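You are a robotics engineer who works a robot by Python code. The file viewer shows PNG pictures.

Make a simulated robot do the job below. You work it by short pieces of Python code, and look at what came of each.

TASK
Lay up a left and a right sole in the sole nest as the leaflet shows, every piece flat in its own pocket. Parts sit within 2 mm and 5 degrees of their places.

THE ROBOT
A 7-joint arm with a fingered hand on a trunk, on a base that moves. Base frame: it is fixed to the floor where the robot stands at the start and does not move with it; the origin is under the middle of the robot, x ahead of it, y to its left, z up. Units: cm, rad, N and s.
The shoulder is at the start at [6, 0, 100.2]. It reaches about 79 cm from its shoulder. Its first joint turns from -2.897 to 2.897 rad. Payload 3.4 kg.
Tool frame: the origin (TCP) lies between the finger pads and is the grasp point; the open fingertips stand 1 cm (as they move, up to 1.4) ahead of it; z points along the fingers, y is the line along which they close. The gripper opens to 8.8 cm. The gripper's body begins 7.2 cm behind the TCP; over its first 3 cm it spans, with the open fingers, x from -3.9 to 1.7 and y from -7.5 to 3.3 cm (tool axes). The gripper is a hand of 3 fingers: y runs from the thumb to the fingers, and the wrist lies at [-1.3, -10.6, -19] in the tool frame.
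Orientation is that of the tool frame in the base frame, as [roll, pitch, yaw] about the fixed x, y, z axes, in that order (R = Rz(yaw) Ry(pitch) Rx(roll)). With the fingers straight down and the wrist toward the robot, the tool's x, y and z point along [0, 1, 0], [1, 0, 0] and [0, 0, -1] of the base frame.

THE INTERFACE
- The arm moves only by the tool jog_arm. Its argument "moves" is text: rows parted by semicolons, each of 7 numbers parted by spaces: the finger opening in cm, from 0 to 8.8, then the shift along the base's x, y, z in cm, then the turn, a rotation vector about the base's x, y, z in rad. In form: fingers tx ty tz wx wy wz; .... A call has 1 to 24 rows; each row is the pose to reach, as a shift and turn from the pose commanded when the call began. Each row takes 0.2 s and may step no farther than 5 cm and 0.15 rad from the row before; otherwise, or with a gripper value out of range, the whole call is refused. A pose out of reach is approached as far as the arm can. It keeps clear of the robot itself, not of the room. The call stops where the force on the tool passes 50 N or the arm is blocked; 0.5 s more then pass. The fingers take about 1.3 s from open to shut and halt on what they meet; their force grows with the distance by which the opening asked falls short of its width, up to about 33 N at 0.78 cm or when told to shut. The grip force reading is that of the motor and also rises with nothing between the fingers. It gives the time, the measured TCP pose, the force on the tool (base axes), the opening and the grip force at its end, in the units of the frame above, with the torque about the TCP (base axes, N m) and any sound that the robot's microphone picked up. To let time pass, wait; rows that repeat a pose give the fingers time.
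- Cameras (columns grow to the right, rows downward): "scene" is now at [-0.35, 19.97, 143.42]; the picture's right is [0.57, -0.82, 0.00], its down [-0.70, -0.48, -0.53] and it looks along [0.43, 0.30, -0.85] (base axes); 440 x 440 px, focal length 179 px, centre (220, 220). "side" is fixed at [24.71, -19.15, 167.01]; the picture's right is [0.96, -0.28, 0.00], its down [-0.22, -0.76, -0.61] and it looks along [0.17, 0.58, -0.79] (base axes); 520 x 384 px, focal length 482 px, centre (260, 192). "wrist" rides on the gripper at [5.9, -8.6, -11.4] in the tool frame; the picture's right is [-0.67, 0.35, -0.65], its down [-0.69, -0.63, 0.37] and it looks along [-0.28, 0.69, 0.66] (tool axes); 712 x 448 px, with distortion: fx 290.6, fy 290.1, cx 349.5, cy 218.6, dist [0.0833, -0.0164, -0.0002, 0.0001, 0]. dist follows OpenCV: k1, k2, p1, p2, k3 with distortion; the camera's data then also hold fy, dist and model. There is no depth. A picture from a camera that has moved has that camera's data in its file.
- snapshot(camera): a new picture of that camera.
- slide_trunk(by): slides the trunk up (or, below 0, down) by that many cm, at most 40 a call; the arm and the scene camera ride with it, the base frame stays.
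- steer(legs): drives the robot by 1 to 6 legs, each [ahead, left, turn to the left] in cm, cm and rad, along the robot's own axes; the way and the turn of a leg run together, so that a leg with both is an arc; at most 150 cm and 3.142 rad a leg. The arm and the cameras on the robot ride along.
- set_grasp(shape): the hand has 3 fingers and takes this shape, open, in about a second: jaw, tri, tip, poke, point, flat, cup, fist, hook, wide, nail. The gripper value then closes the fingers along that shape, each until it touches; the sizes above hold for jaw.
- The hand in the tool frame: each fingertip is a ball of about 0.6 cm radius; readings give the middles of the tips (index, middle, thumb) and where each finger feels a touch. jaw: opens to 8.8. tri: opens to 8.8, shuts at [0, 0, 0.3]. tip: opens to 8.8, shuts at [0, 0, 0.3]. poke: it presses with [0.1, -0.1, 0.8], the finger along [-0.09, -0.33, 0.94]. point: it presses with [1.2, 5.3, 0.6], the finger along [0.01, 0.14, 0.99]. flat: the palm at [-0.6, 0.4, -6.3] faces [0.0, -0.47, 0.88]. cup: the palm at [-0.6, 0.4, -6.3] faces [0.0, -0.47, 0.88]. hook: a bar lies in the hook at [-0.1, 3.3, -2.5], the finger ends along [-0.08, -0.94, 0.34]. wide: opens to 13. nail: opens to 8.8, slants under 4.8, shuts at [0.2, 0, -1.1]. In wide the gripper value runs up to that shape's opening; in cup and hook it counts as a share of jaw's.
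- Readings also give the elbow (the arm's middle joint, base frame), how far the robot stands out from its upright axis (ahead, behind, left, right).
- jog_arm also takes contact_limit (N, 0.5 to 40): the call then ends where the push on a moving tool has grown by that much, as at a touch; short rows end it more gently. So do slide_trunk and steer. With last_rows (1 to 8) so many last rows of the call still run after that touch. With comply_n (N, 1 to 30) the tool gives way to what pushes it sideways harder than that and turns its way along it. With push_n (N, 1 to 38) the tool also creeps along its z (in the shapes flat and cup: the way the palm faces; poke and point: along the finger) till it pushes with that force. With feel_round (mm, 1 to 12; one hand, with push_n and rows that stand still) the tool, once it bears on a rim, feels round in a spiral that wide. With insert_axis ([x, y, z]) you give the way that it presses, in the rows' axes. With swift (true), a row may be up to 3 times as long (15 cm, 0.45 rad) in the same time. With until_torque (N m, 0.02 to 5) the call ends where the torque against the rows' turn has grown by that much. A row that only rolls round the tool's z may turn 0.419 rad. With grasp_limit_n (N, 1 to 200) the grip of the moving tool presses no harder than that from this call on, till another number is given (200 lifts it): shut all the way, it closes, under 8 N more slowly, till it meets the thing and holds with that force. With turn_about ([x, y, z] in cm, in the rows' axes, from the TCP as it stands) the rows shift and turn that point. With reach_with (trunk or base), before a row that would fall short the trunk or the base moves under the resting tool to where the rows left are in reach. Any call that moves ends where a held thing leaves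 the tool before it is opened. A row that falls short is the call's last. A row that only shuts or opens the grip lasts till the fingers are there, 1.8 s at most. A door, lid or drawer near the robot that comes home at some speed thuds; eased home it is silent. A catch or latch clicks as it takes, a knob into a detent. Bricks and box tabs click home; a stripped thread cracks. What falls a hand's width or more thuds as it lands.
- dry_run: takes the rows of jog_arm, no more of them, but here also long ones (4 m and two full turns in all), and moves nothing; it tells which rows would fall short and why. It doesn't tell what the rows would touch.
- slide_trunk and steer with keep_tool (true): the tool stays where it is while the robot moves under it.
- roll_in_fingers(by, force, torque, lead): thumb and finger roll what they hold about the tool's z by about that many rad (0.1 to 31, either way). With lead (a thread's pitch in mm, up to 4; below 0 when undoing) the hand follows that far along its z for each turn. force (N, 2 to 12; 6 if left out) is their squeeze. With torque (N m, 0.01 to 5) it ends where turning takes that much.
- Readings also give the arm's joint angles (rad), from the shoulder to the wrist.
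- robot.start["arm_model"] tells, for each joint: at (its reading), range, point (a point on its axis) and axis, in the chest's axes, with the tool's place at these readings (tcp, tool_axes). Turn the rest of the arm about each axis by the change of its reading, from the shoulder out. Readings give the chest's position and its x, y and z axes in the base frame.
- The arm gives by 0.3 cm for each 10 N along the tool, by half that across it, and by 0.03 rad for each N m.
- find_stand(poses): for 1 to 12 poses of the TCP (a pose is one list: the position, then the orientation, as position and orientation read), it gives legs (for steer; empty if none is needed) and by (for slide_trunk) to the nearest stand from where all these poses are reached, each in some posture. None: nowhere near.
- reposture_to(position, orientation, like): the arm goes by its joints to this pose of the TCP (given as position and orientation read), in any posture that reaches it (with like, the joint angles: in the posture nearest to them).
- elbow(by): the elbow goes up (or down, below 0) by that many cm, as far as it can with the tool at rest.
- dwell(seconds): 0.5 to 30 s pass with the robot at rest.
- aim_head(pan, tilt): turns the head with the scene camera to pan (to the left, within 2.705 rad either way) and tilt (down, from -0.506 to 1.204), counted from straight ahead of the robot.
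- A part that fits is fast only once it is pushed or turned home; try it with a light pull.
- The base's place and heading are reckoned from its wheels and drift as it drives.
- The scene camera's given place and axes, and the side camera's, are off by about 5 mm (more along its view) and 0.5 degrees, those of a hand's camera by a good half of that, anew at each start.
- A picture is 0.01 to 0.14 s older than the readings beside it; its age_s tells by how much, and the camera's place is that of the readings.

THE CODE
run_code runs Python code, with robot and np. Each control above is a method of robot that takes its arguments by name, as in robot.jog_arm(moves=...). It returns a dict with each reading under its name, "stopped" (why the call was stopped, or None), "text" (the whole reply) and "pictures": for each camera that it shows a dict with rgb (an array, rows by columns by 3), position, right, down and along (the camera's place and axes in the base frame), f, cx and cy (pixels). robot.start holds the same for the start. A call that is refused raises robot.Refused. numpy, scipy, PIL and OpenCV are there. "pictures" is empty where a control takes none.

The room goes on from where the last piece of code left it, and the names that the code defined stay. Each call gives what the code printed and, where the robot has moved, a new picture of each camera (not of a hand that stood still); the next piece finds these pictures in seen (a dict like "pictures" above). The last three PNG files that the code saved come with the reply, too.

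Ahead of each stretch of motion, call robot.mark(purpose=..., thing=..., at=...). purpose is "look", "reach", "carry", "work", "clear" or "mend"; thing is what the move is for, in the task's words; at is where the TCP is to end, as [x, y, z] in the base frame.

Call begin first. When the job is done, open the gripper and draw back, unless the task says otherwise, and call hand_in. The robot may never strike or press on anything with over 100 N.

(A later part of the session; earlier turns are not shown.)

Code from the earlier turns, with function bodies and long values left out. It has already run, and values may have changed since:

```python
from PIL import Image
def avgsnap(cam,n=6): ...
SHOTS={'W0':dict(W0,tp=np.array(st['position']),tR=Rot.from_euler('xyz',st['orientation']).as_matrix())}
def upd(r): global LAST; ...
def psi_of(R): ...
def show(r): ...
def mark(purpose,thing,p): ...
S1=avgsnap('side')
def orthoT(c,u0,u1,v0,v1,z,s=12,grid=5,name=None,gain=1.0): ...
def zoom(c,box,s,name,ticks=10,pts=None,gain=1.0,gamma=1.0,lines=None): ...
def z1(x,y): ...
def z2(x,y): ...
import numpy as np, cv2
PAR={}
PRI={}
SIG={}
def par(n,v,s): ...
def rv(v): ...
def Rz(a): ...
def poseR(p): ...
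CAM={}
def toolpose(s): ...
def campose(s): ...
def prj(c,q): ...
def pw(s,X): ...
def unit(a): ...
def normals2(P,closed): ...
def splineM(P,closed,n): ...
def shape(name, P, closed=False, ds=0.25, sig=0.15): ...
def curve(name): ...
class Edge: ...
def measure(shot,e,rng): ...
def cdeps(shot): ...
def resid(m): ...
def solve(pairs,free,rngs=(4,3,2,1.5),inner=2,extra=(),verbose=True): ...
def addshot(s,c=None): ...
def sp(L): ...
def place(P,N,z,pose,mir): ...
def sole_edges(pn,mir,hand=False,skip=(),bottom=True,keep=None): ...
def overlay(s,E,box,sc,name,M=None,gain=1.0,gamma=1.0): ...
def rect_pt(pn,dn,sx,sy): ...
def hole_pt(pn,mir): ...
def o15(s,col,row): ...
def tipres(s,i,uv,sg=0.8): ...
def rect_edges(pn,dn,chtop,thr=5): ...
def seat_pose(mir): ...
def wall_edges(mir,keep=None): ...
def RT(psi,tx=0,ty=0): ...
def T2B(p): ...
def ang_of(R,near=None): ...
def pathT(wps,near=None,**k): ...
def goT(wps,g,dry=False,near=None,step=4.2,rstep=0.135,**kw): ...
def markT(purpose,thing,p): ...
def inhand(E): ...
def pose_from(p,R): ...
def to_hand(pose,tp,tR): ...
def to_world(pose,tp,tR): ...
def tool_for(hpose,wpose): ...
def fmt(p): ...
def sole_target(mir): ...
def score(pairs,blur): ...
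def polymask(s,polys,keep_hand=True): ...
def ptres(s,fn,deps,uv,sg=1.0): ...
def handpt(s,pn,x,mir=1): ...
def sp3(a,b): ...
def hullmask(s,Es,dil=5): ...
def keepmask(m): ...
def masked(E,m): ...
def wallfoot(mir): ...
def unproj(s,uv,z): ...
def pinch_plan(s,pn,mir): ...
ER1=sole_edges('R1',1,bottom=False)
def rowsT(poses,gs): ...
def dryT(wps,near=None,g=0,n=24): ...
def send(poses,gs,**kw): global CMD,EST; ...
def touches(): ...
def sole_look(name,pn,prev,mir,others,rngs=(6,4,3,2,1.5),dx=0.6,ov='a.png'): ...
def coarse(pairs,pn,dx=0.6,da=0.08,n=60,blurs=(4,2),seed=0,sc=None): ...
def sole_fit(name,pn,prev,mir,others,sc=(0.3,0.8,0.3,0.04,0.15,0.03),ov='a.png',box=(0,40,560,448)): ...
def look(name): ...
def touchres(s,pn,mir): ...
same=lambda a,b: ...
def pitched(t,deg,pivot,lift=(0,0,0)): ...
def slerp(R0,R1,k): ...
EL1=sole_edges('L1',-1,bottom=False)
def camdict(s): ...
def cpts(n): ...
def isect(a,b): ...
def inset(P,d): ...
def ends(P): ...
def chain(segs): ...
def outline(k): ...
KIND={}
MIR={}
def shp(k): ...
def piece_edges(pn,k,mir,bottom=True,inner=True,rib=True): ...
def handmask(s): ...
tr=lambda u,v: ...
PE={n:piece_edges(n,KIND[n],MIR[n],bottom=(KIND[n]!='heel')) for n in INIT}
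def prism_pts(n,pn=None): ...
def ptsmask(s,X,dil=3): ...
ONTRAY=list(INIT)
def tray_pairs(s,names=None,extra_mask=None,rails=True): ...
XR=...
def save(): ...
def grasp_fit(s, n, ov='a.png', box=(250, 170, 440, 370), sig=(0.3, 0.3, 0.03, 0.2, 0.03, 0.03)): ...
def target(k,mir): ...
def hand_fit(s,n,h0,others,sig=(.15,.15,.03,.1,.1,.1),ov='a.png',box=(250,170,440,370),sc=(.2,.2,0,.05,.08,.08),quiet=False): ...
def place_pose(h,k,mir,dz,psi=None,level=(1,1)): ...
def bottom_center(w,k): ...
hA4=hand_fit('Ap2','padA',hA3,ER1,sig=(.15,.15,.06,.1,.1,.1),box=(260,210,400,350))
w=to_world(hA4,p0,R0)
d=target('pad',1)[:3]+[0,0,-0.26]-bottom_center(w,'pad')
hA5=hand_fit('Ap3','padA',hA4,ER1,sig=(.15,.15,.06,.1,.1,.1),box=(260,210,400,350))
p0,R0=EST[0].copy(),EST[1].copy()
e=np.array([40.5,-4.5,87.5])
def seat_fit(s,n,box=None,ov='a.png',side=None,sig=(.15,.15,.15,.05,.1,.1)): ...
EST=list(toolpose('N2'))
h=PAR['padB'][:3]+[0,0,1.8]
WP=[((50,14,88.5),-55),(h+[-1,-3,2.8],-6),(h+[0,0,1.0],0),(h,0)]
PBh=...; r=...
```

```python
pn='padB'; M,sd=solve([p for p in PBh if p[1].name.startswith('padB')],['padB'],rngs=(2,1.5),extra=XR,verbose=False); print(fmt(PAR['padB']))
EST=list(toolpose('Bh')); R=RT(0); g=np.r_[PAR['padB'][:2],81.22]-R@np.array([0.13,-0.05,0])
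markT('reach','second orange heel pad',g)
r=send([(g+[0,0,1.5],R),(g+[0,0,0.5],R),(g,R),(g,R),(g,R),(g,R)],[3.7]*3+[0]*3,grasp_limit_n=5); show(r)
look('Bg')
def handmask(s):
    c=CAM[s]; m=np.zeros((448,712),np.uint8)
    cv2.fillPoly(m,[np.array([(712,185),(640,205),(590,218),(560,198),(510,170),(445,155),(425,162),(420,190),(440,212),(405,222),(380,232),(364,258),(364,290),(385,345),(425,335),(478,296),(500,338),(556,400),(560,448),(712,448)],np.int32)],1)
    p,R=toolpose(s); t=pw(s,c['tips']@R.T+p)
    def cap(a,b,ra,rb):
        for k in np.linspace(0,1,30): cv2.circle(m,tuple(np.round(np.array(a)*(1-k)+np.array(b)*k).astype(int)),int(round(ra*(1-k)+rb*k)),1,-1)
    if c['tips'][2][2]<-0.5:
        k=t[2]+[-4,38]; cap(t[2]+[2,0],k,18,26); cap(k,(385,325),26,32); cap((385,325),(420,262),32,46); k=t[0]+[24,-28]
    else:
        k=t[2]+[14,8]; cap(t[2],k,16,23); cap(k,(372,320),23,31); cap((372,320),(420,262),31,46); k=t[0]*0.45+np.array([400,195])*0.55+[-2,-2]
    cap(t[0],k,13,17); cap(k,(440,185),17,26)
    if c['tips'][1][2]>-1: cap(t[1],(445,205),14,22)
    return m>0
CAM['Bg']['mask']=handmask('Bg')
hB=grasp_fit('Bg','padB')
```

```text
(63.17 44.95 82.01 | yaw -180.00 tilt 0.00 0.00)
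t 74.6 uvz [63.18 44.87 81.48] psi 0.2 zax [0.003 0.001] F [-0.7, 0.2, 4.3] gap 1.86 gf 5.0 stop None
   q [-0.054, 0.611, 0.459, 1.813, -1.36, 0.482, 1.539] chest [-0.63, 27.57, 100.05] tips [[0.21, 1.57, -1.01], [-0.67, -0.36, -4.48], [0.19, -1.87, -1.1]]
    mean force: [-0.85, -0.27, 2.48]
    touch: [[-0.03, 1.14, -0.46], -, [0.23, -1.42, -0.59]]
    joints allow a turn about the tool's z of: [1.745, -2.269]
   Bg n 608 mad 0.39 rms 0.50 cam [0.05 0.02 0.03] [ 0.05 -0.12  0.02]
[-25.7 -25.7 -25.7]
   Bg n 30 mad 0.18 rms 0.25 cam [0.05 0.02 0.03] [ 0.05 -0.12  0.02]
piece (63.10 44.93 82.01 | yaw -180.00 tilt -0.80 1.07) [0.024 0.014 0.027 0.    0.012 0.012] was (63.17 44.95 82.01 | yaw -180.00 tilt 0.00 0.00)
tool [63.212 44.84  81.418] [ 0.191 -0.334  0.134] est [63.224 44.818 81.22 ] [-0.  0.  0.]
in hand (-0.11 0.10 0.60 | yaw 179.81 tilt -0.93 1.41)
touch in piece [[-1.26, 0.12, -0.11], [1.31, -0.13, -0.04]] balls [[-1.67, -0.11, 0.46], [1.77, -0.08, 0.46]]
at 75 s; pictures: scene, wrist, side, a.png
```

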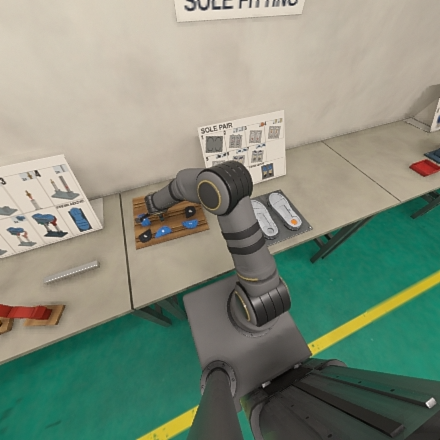

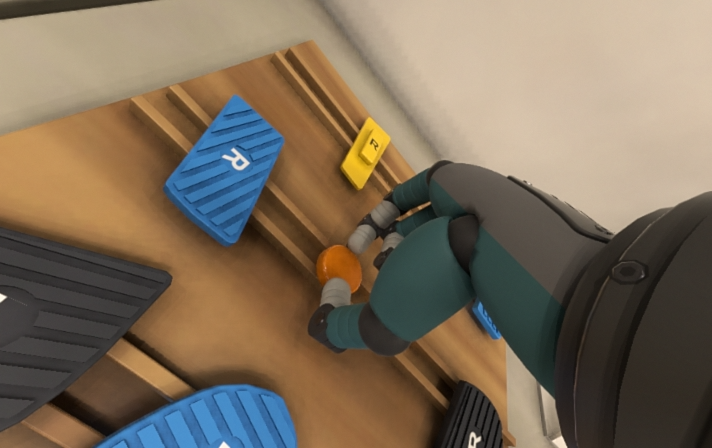

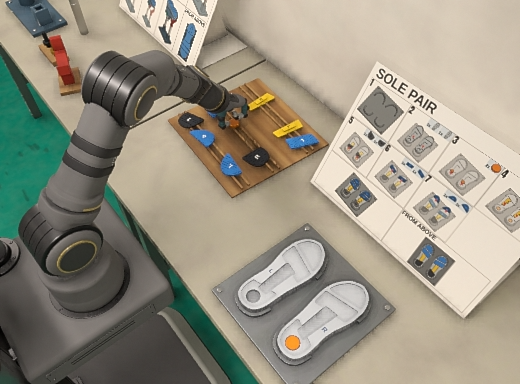

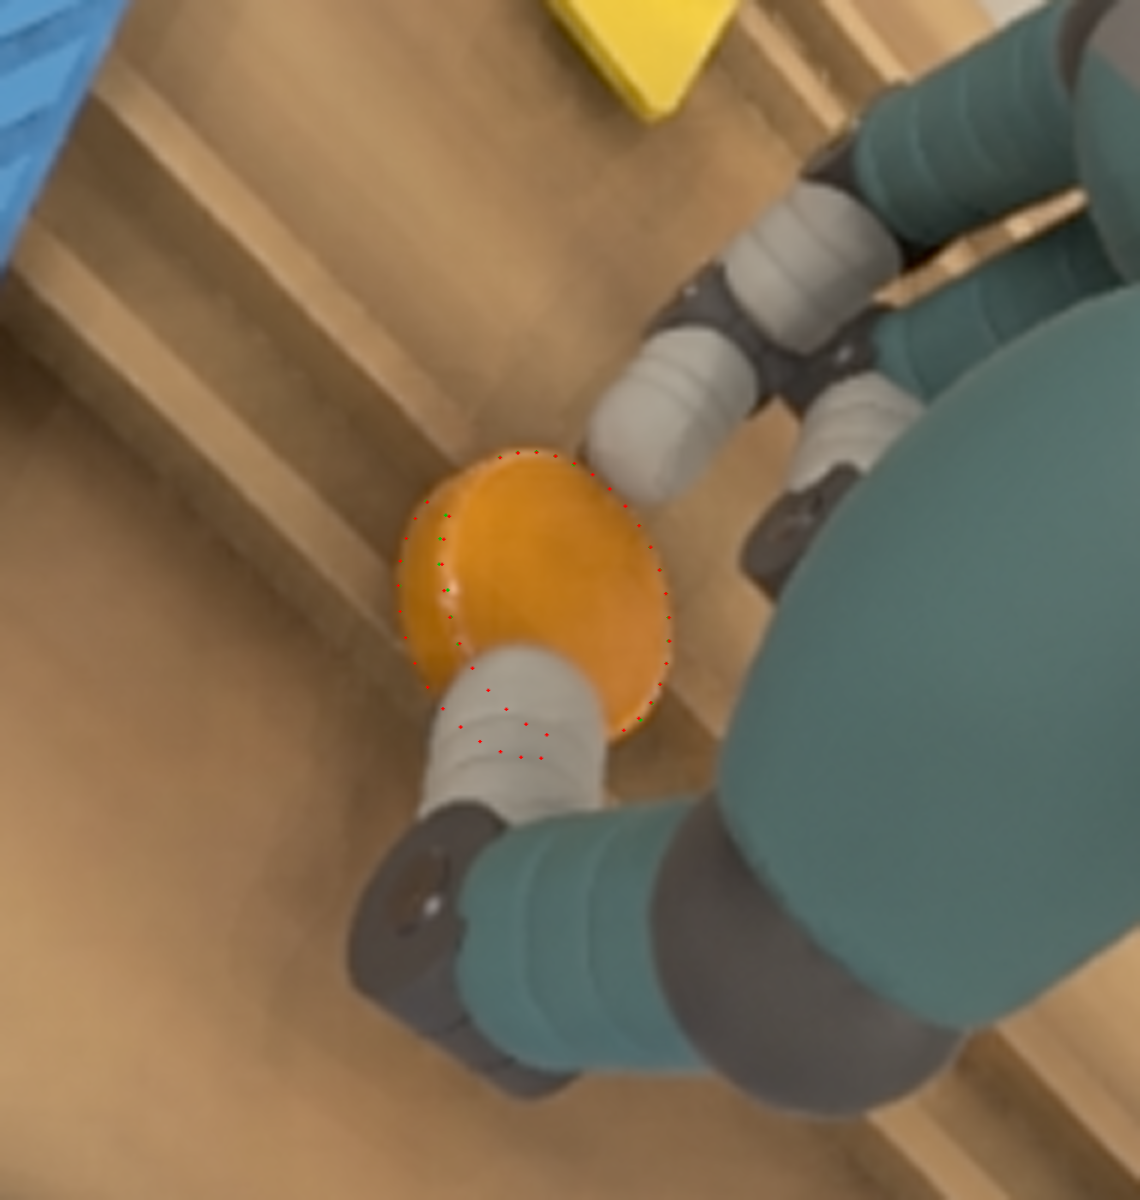

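```python
MIR['padB']=-1
EST=list(toolpose('Bg')); p0,R0=EST[0].copy(),EST[1].copy()
markT('carry','second orange heel pad',target('pad',-1)[:3]+[0,0,-0.3])
r=send([(p0+[0,0,z],R0) for z in(0.5,1.1,1.7)],0); show(r)
look('Bu'); hB1=hand_fit('Bu','padB',hB,[],sig=(.15,.15,.06,.1,.1,.1))
```

```text
t 75.8 uvz [63.25 45.03 83.  ] psi 0.2 zax [0.003 0.001] F [-0.2, -0.5, 0.5] gap 1.8 gf 4.7 stop None
   q [-0.03, 0.579, 0.487, 1.812, -1.293, 0.499, 1.468] chest [-0.6, 27.59, 100.05] tips [[0.21, 1.57, -1.01], [-0.78, -0.29, -4.71], [0.19, -1.87, -1.1]]
    touch: [[-0.09, 1.15, -0.54], -, [0.16, -1.57, -0.49]]
    joints allow a turn about the tool's z of: [1.745, -2.269]
   Bu n 30 mad 0.10 rms 0.19 cam [0. 0. 0.] [0. 0. 0.]
in hand (-0.18 0.13 0.59 | yaw 179.81 tilt -1.64 0.86) sd [0.037 0.02  0.044] [0.  0.8 0.8] was (-0.11 0.10 0.60 | yaw 179.81 tilt -0.93 1.41)
world (63.08 45.03 83.54 | yaw 179.94 tilt -1.59 0.67) target (38.49 5.02 82.60 | yaw -3.13 tilt 0.00 0.00)
tool [63.262 44.898 82.953] [ 0.13  -0.184  0.059] est [63.212 44.84  83.118] [ 0.191 -0.334  0.134]
touch in piece [[-1.33, 0.22, -0.04], [1.39, -0.03, -0.12]] balls [[-1.74, -0.07, 0.45], [1.7, -0.04, 0.49]]
at 76 s; pictures: scene, wrist, side, a.png
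```

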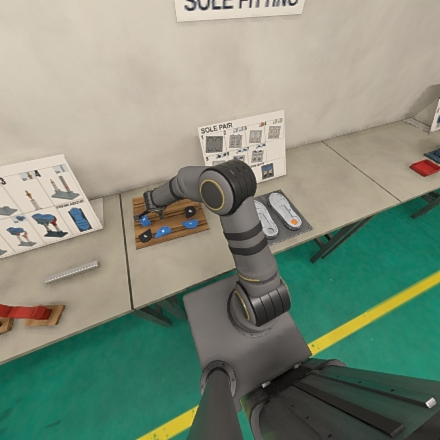

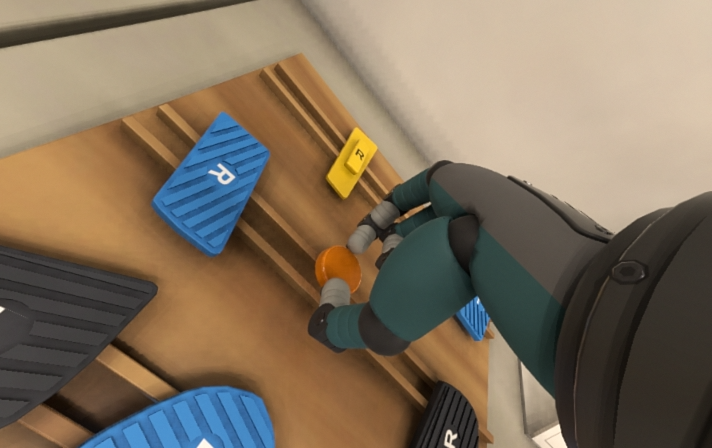

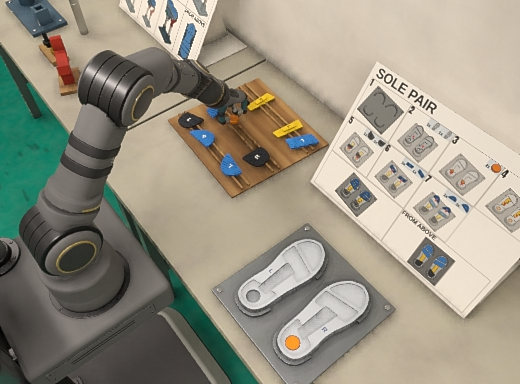

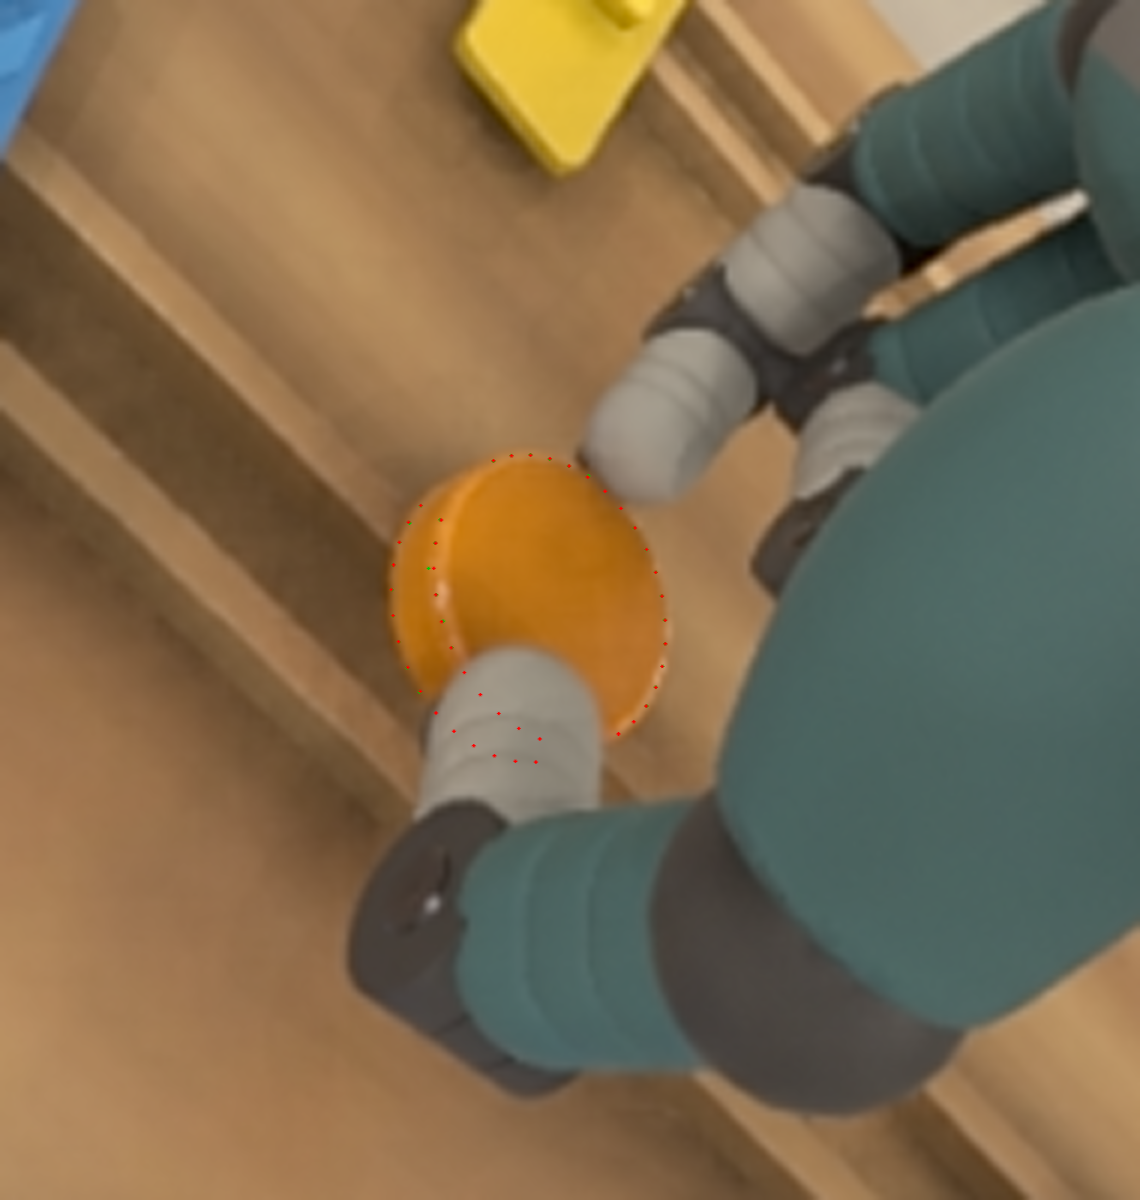

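```python
EST=list(toolpose('Bu'))
tp,tR=place_pose(hB1,'pad',-1,0.62+0.5,psi=88,level=(0,0)); a=ang_of(tR); print(tp,a)
WP=[((61,41,84.8),8),((50,22,85.5),50),(tp+[0.5,0.8,1.9],86),(tp+[0,0,1.0],88),(tp,88)]
if dryT(WP+[(tp-[0,0,1.5],88)]):
    markT('carry','second orange heel pad',tp-[0,0,0.9])
    r=goT(WP,0,step=3.4)
    look('Bp')
    hB2=hand_fit('Bp','padB',hB1,EL1,sig=(.15,.15,.04,.1,.1,.1),box=(250,190,420,360))
    print('bottom centre',bottom_center(to_world(hB2,*toolpose('Bp')),'pad'))
```

```text
[38.629  5.195 83.125] [88.  0.  0.]
14 14 every row is in reach
t 77.5 uvz [55.8  32.26 85.04] psi 26.8 zax [-0.004 -0.01 ] F [-0.3, 0.3, -0.2] gap 0.3 gf 0.0 stop stopped in row 7: the held thing left the tool; the commanded pose is now the measured one
   q [1.134, 0.494, 1.248, 2.234, -0.869, 0.218, 0.279] chest [-0.66, 27.67, 100.08] tips [[0.27, 0.57, -1.12], [-0.69, -0.23, -3.96], [0.17, -1.07, -1.07]]
    joints allow a turn about the tool's z of: [0.175, -3.316]
    stopped in row 7: the held thing left the tool; the commanded pose is now the measured one
   Bp n 3 mad 0.30 rms 1.51 cam [0. 0. 0.] [0. 0. 0.]
in hand (-0.09 -0.01 0.60 | yaw 179.81 tilt 1.78 3.62) sd [0.119 0.078 0.039] [0.  5.  5.1] was (-0.18 0.13 0.59 | yaw 179.81 tilt -1.64 0.86)
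world (55.74 32.20 85.62 | yaw -153.44 tilt -0.62 4.20) target (38.49 5.02 82.60 | yaw -3.13 tilt 0.00 0.00)
tool [55.816 32.239 85.021] [26.775  0.413 -0.442] est [55.8   32.259 85.04 ] [26.801  0.435 -0.401]
touch in piece [] balls [[-0.62, -0.3, 0.55], [1.01, -0.19, 0.4]]
bottom centre [55.697 32.193 85.011]
at 77 s; pictures: scene, wrist, side, a.png
```

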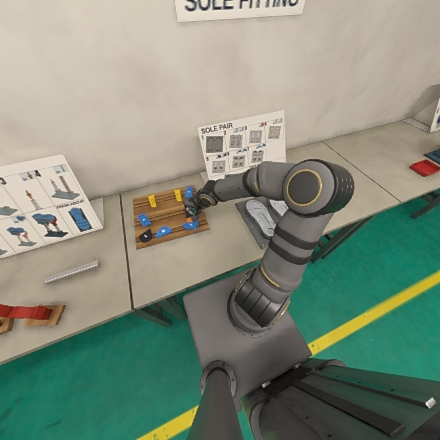

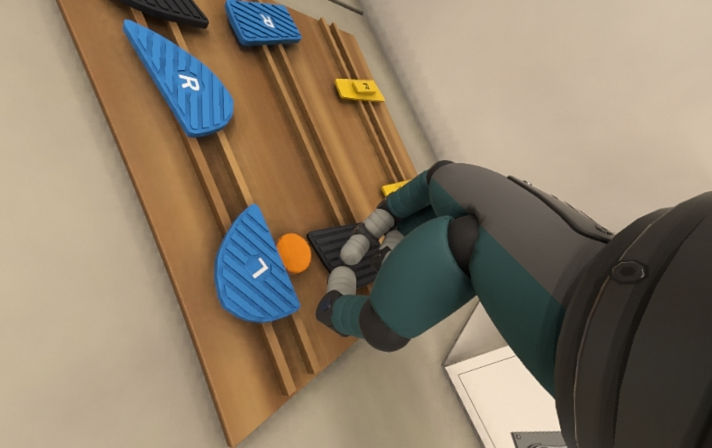

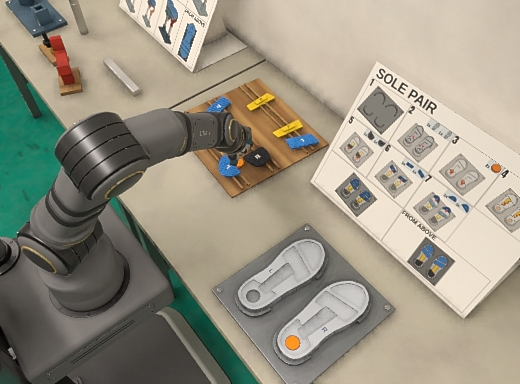

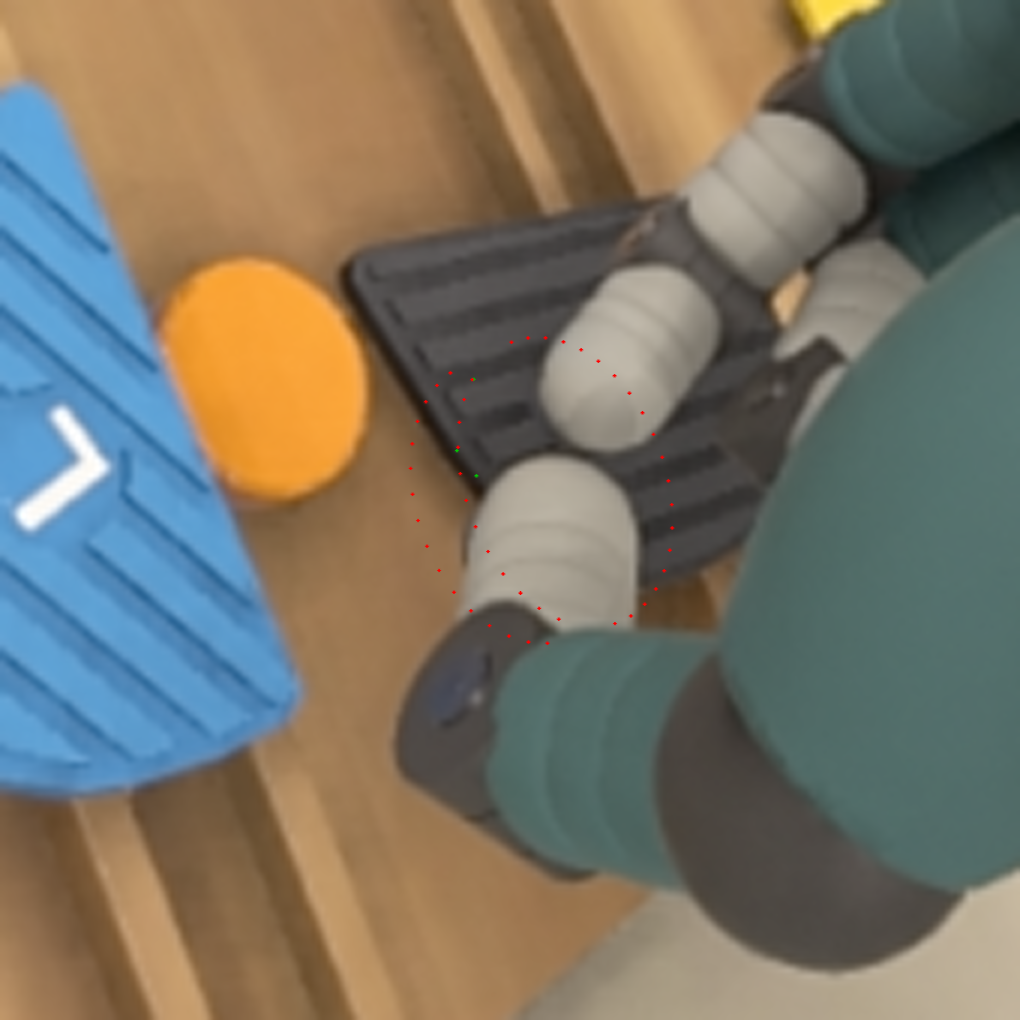

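```python
X=unproj('Bp',(294,254),81.28); print(X)
par('padB',[*X,np.pi,0,0],[.5,.5,.1,1e-4,.05,.05])
SHOTS['S8']=avgsnap('side',8); addshot('S8'); PAR['cam_S8']=PAR['cam_S1'].copy()
CAM['S8']['mask']=polymask('S8',[[(50,110),(185,105),(235,108),(254,125),(254,150),(245,158),(228,156),(190,155),(150,170),(110,384),(0,384)]],False)
old={n:PAR[n].copy() for n in ONTRAY}
PAR['cam_Bp'][:]=0; solve(tray_pairs('Bp',['toeR','foreR','shankR','heelL'],extra_mask=ptsmask('Bp',prism_pts('toeL'),8)|ptsmask('Bp',prism_pts('heelR'),8)|ptsmask('Bp',prism_pts('padB'),8)),['cam_Bp'],rngs=(4,3,2,1.5))
mt=ptsmask('Bp',prism_pts('toeL'),3)
for n in('toeL','heelR','padB'):
    Pe=[('Bp',e) for e in (masked(PE[n],mt) if n=='padB' else PE[n])]+[('S8',e) for e in PE[n] if ':in' not in e.name and n!='padB']
    PRI[n]=PAR[n].copy(); SIG[n][2]=0.05 if n!='heelR' else 0.2
    coarse(Pe,n,sc=(.3,.3,0,.06*(n!='padB'),0,0),n=30,blurs=(2.5,1.2)); M,sd=solve(Pe,[n],rngs=(3,2,1.5)); print(n,fmt(PAR[n]),'was',fmt(old[n]),sd[n])
im=orthoT(camdict('Bp'),50,66,26,42,81.3,s=64,grid=1)
for n,col in(('toeL',(255,255,255)),('heelR',(0,255,0)),('padB',(255,0,255))):
    P=prism_pts(n); P=P[:len(P)//2]; cv2.polylines(im,[np.round(np.c_[(42-P[:,1])*64,(66-P[:,0])*64]).astype(np.int32)],True,col,1,cv2.LINE_AA)
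Image.fromarray(im).save('a.png'); overlay('Bp',PE['toeL']+PE['heelR']+PE['padB'],(200,190,400,340),6,'b.png',gamma=0.7); overlay('S8',PE['toeL']+PE['heelR']+PE['padB'],(210,130,280,185),16,'c.png');
P=prism_pts('heelR'); print(P[P[:,2].argmin()],P[P[:,0].argmin()])
```

```text
[56.404 34.171 81.28 ]
   Bp n 897 mad 0.34 rms 0.51 cam [ 0.13  0.06 -0.  ] [-0.16 -0.04  0.09]
   Bp n 93 mad 0.21 rms 0.26 cam [ 0.13  0.06 -0.  ] [-0.16 -0.04  0.09]
   S8 n 69 mad 0.25 rms 0.27 cam [ 0.14 -0.06 -0.75] [0.18 0.4  0.21]
toeL (53.58 34.32 81.88 | yaw -171.23 tilt 0.00 -0.00) was (54.14 34.31 81.88 | yaw -177.72 tilt 0.00 -0.00) [0.008 0.005 0.015 0.002 0.    0.   ]
   Bp n 27 mad 0.15 rms 0.36 cam [ 0.13  0.06 -0.  ] [-0.16 -0.04  0.09]
   S8 n 23 mad 0.10 rms 0.08 cam [ 0.14 -0.06 -0.75] [0.18 0.4  0.21]
heelR (60.94 32.56 81.77 | yaw 96.45 tilt -3.03 -13.36) was (60.82 32.55 81.74 | yaw 100.26 tilt -0.23 -11.91) [0.074 0.02  0.102 0.015 0.036 0.026]
   Bp n 18 mad 0.11 rms 0.11 cam [ 0.13  0.06 -0.  ] [-0.16 -0.04  0.09]
padB (56.61 34.28 81.29 | yaw 180.00 tilt 0.73 0.15) was (56.40 34.17 81.28 | yaw 180.00 tilt 0.00 0.00) [0.056 0.015 0.048 0.    0.027 0.037]
[58.458 35.265 80.531] [58.345 35.291 81.005]
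at 77 s; pictures: a.png, b.png, c.png
```

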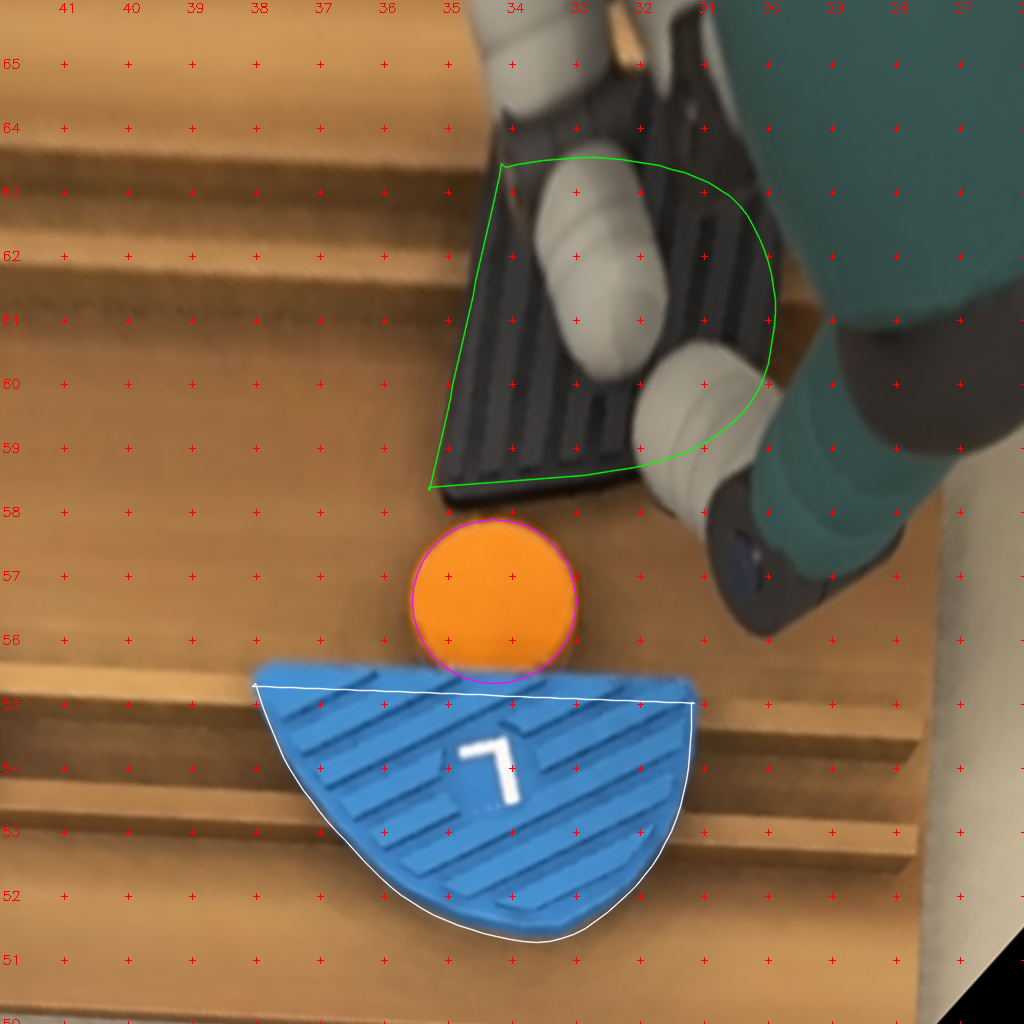

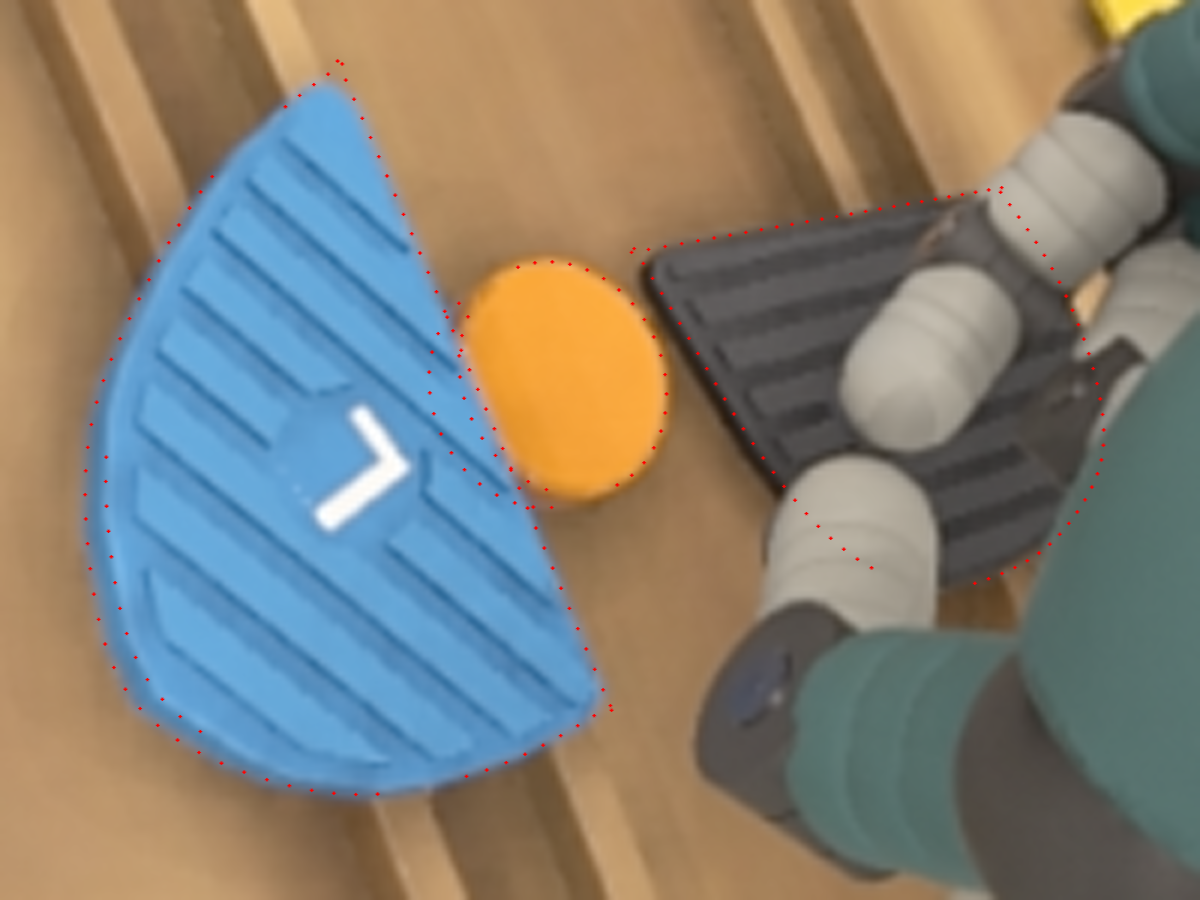

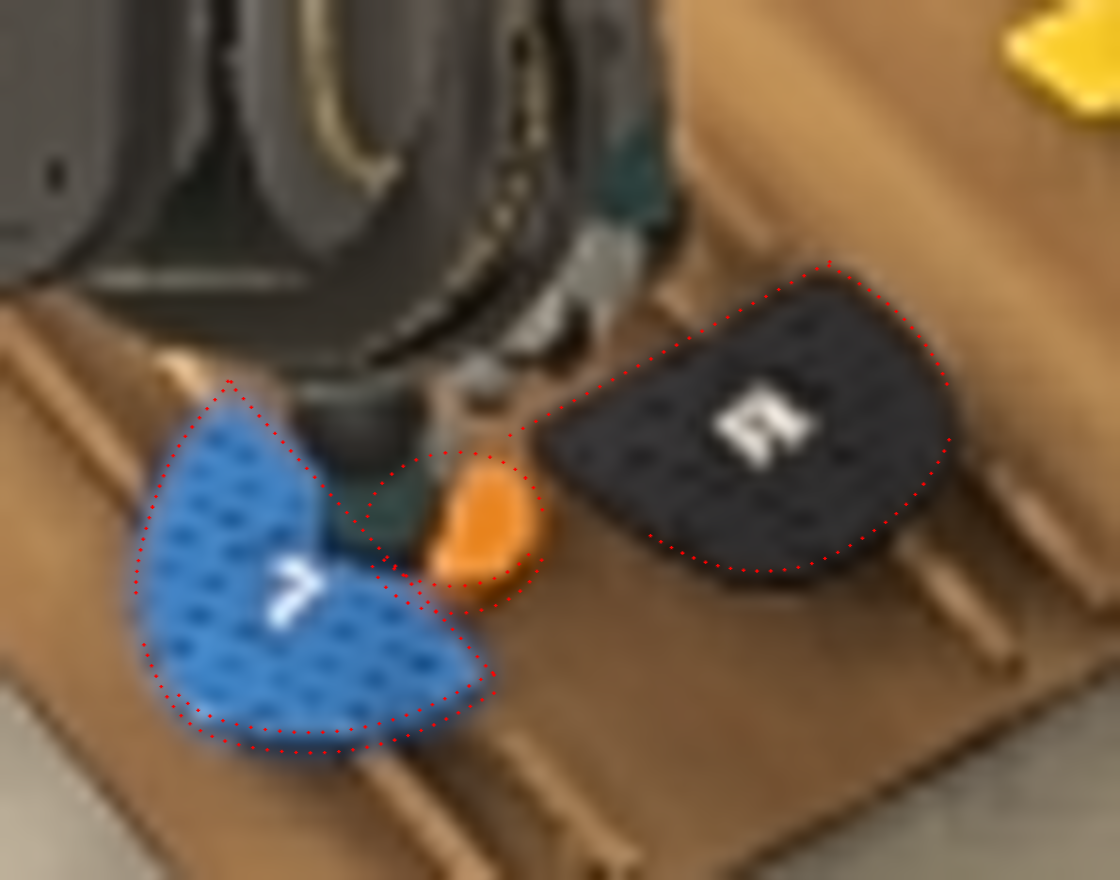

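```python
ims=[]
for s,c,r_ in [('Ah',(175,299),42),('Ag',(204,282),42),('Bh',(314,279),28),('Bu',(338,269),28),('Bp',(293,254),28),('N2',(325,290),28)]:
    im=zoom(CAM[s],(c[0]-r_,c[1]-r_,c[0]+r_,c[1]+r_),8 if r_==28 else 16/3,None,ticks=0,gamma=0.9); ims.append(cv2.resize(im,(448,448)))
Image.fromarray(np.vstack([np.hstack(ims[:3]),np.hstack(ims[3:])])).save('a.png')
zoom(CAM['Bp'],(265,225,325,285),16,'b.png',ticks=0,gamma=1.3); zoom(S1,(470,140,520,190),16,'c.png',ticks=0);
```

```text
at 77 s; pictures: a.png, b.png, c.png
```

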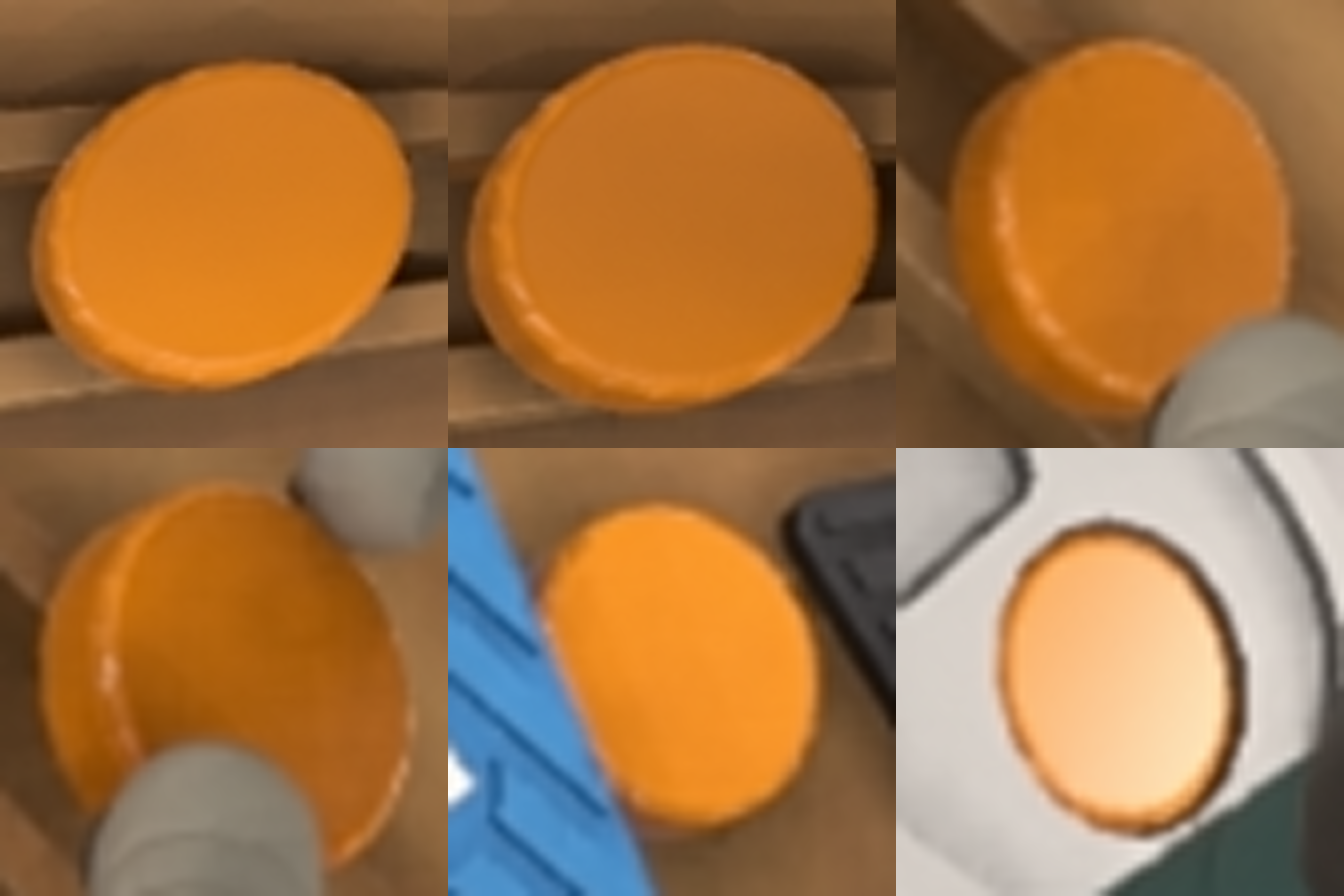

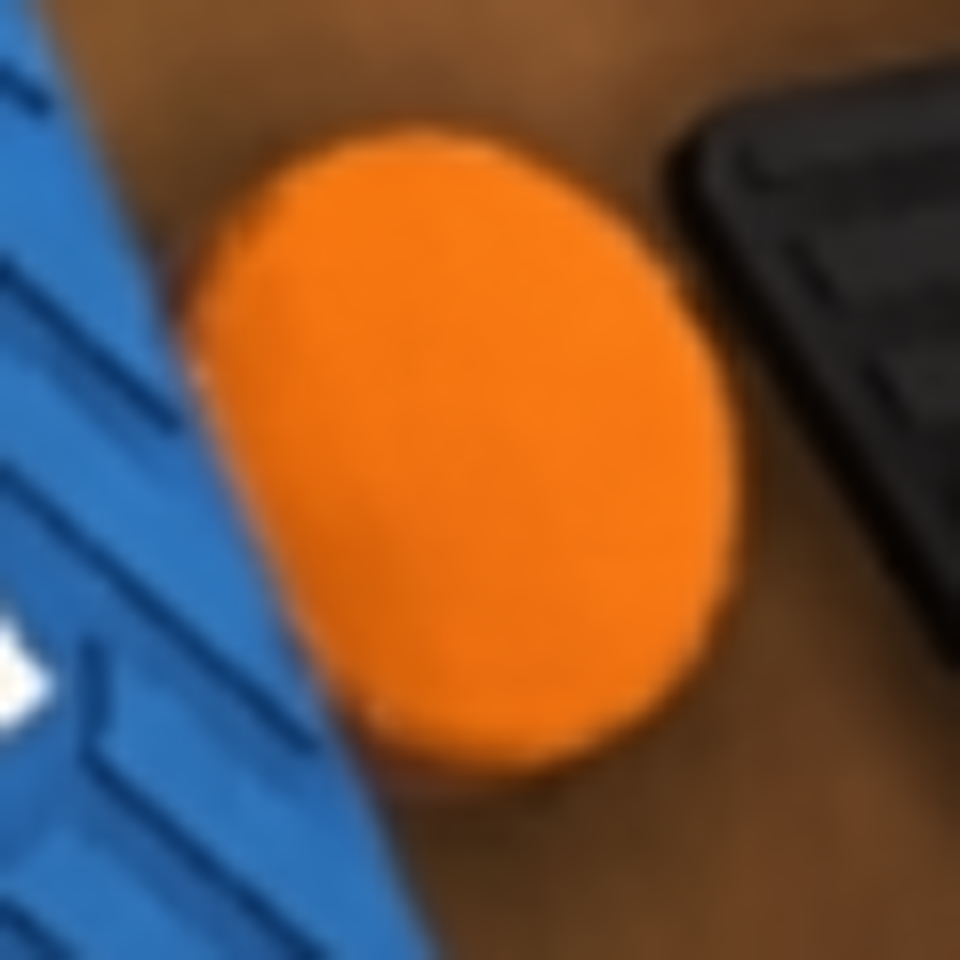

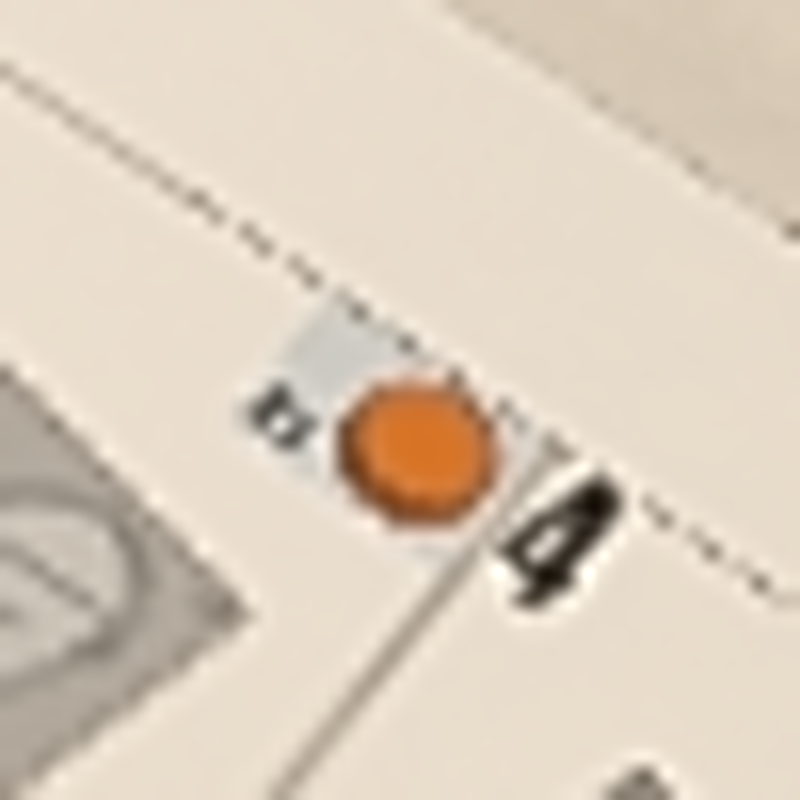

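```python
EST=list(toolpose('Bp')); R=RT(88)
g=np.r_[PAR['padB'][:2],80.27]-R@np.array([0.17,-0.1,0])
WP=[((56.2,33.5,84.6),60),(g+[0,0,3.3],86),(g+[0,0,2.0],88)]
if dryT(WP+[(g,88),(g+[0,0,4],88),((38.6,5.2,85),88),((38.6,5.2,82),88)]):
    markT('mend','second orange heel pad (pick it up from the board)',g)
    r=goT(WP,3.7)
    look('Bh2'); mt=ptsmask('Bh2',prism_pts('toeL'),3)
    M,sd=solve(tray_pairs('Bh2',[n for n in ONTRAY if n not in('padB','heelR')],extra_mask=ptsmask('Bh2',prism_pts('padB'),4)|ptsmask('Bh2',prism_pts('heelR'),4)),['cam_Bh2'],rngs=(4,3,2,1.5))
    PRI['padB']=PAR['padB'].copy(); M2,sd=solve([('Bh2',e) for e in masked(PE['padB'],mt)],['padB'],rngs=(4,3,2,1.5)); print(fmt(PAR['padB']))
    print('tool',toolpose('Bh2')[0],ang_of(toolpose('Bh2')[1]),'est',EST[0])
    overlay('Bh2',PE['padB']+PE['toeL'],(220,180,420,370),6,'a.png',gamma=0.8); zoom(CAM['Bh2'],(275,240,345,310),14,'b.png',ticks=0);
```

```text
20 20 every row is in reach
t 80.2 uvz [56.55 34.4  82.34] psi 88.2 zax [-0.004 -0.003] F [-0.5, -0.5, 0.1] gap 3.8 gf 0.1 stop None
   q [1.021, 1.337, 1.443, 1.761, -0.817, 1.007, -1.021] chest [-0.63, 27.52, 100.12] tips [[0.14, 2.52, -1.04], [-0.69, -0.23, -3.96], [0.05, -2.48, -1.23]]
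    joints allow a turn about the tool's z of: [1.047, -2.269]
   Bh2 n 689 mad 0.55 rms 0.61 cam [ 0.05  0.04 -0.06] [-0.    0.08 -0.18]
   Bh2 n 22 mad 0.16 rms 0.29 cam [ 0.05  0.04 -0.06] [-0.    0.08 -0.18]
(56.58 34.33 81.27 | yaw 180.00 tilt 1.18 0.95)
tool [56.672 34.356 82.279] [87.932  0.236  0.184] est [56.782 34.377 82.27 ]
at 80 s; pictures: scene, wrist, side, a.png, b.png
```

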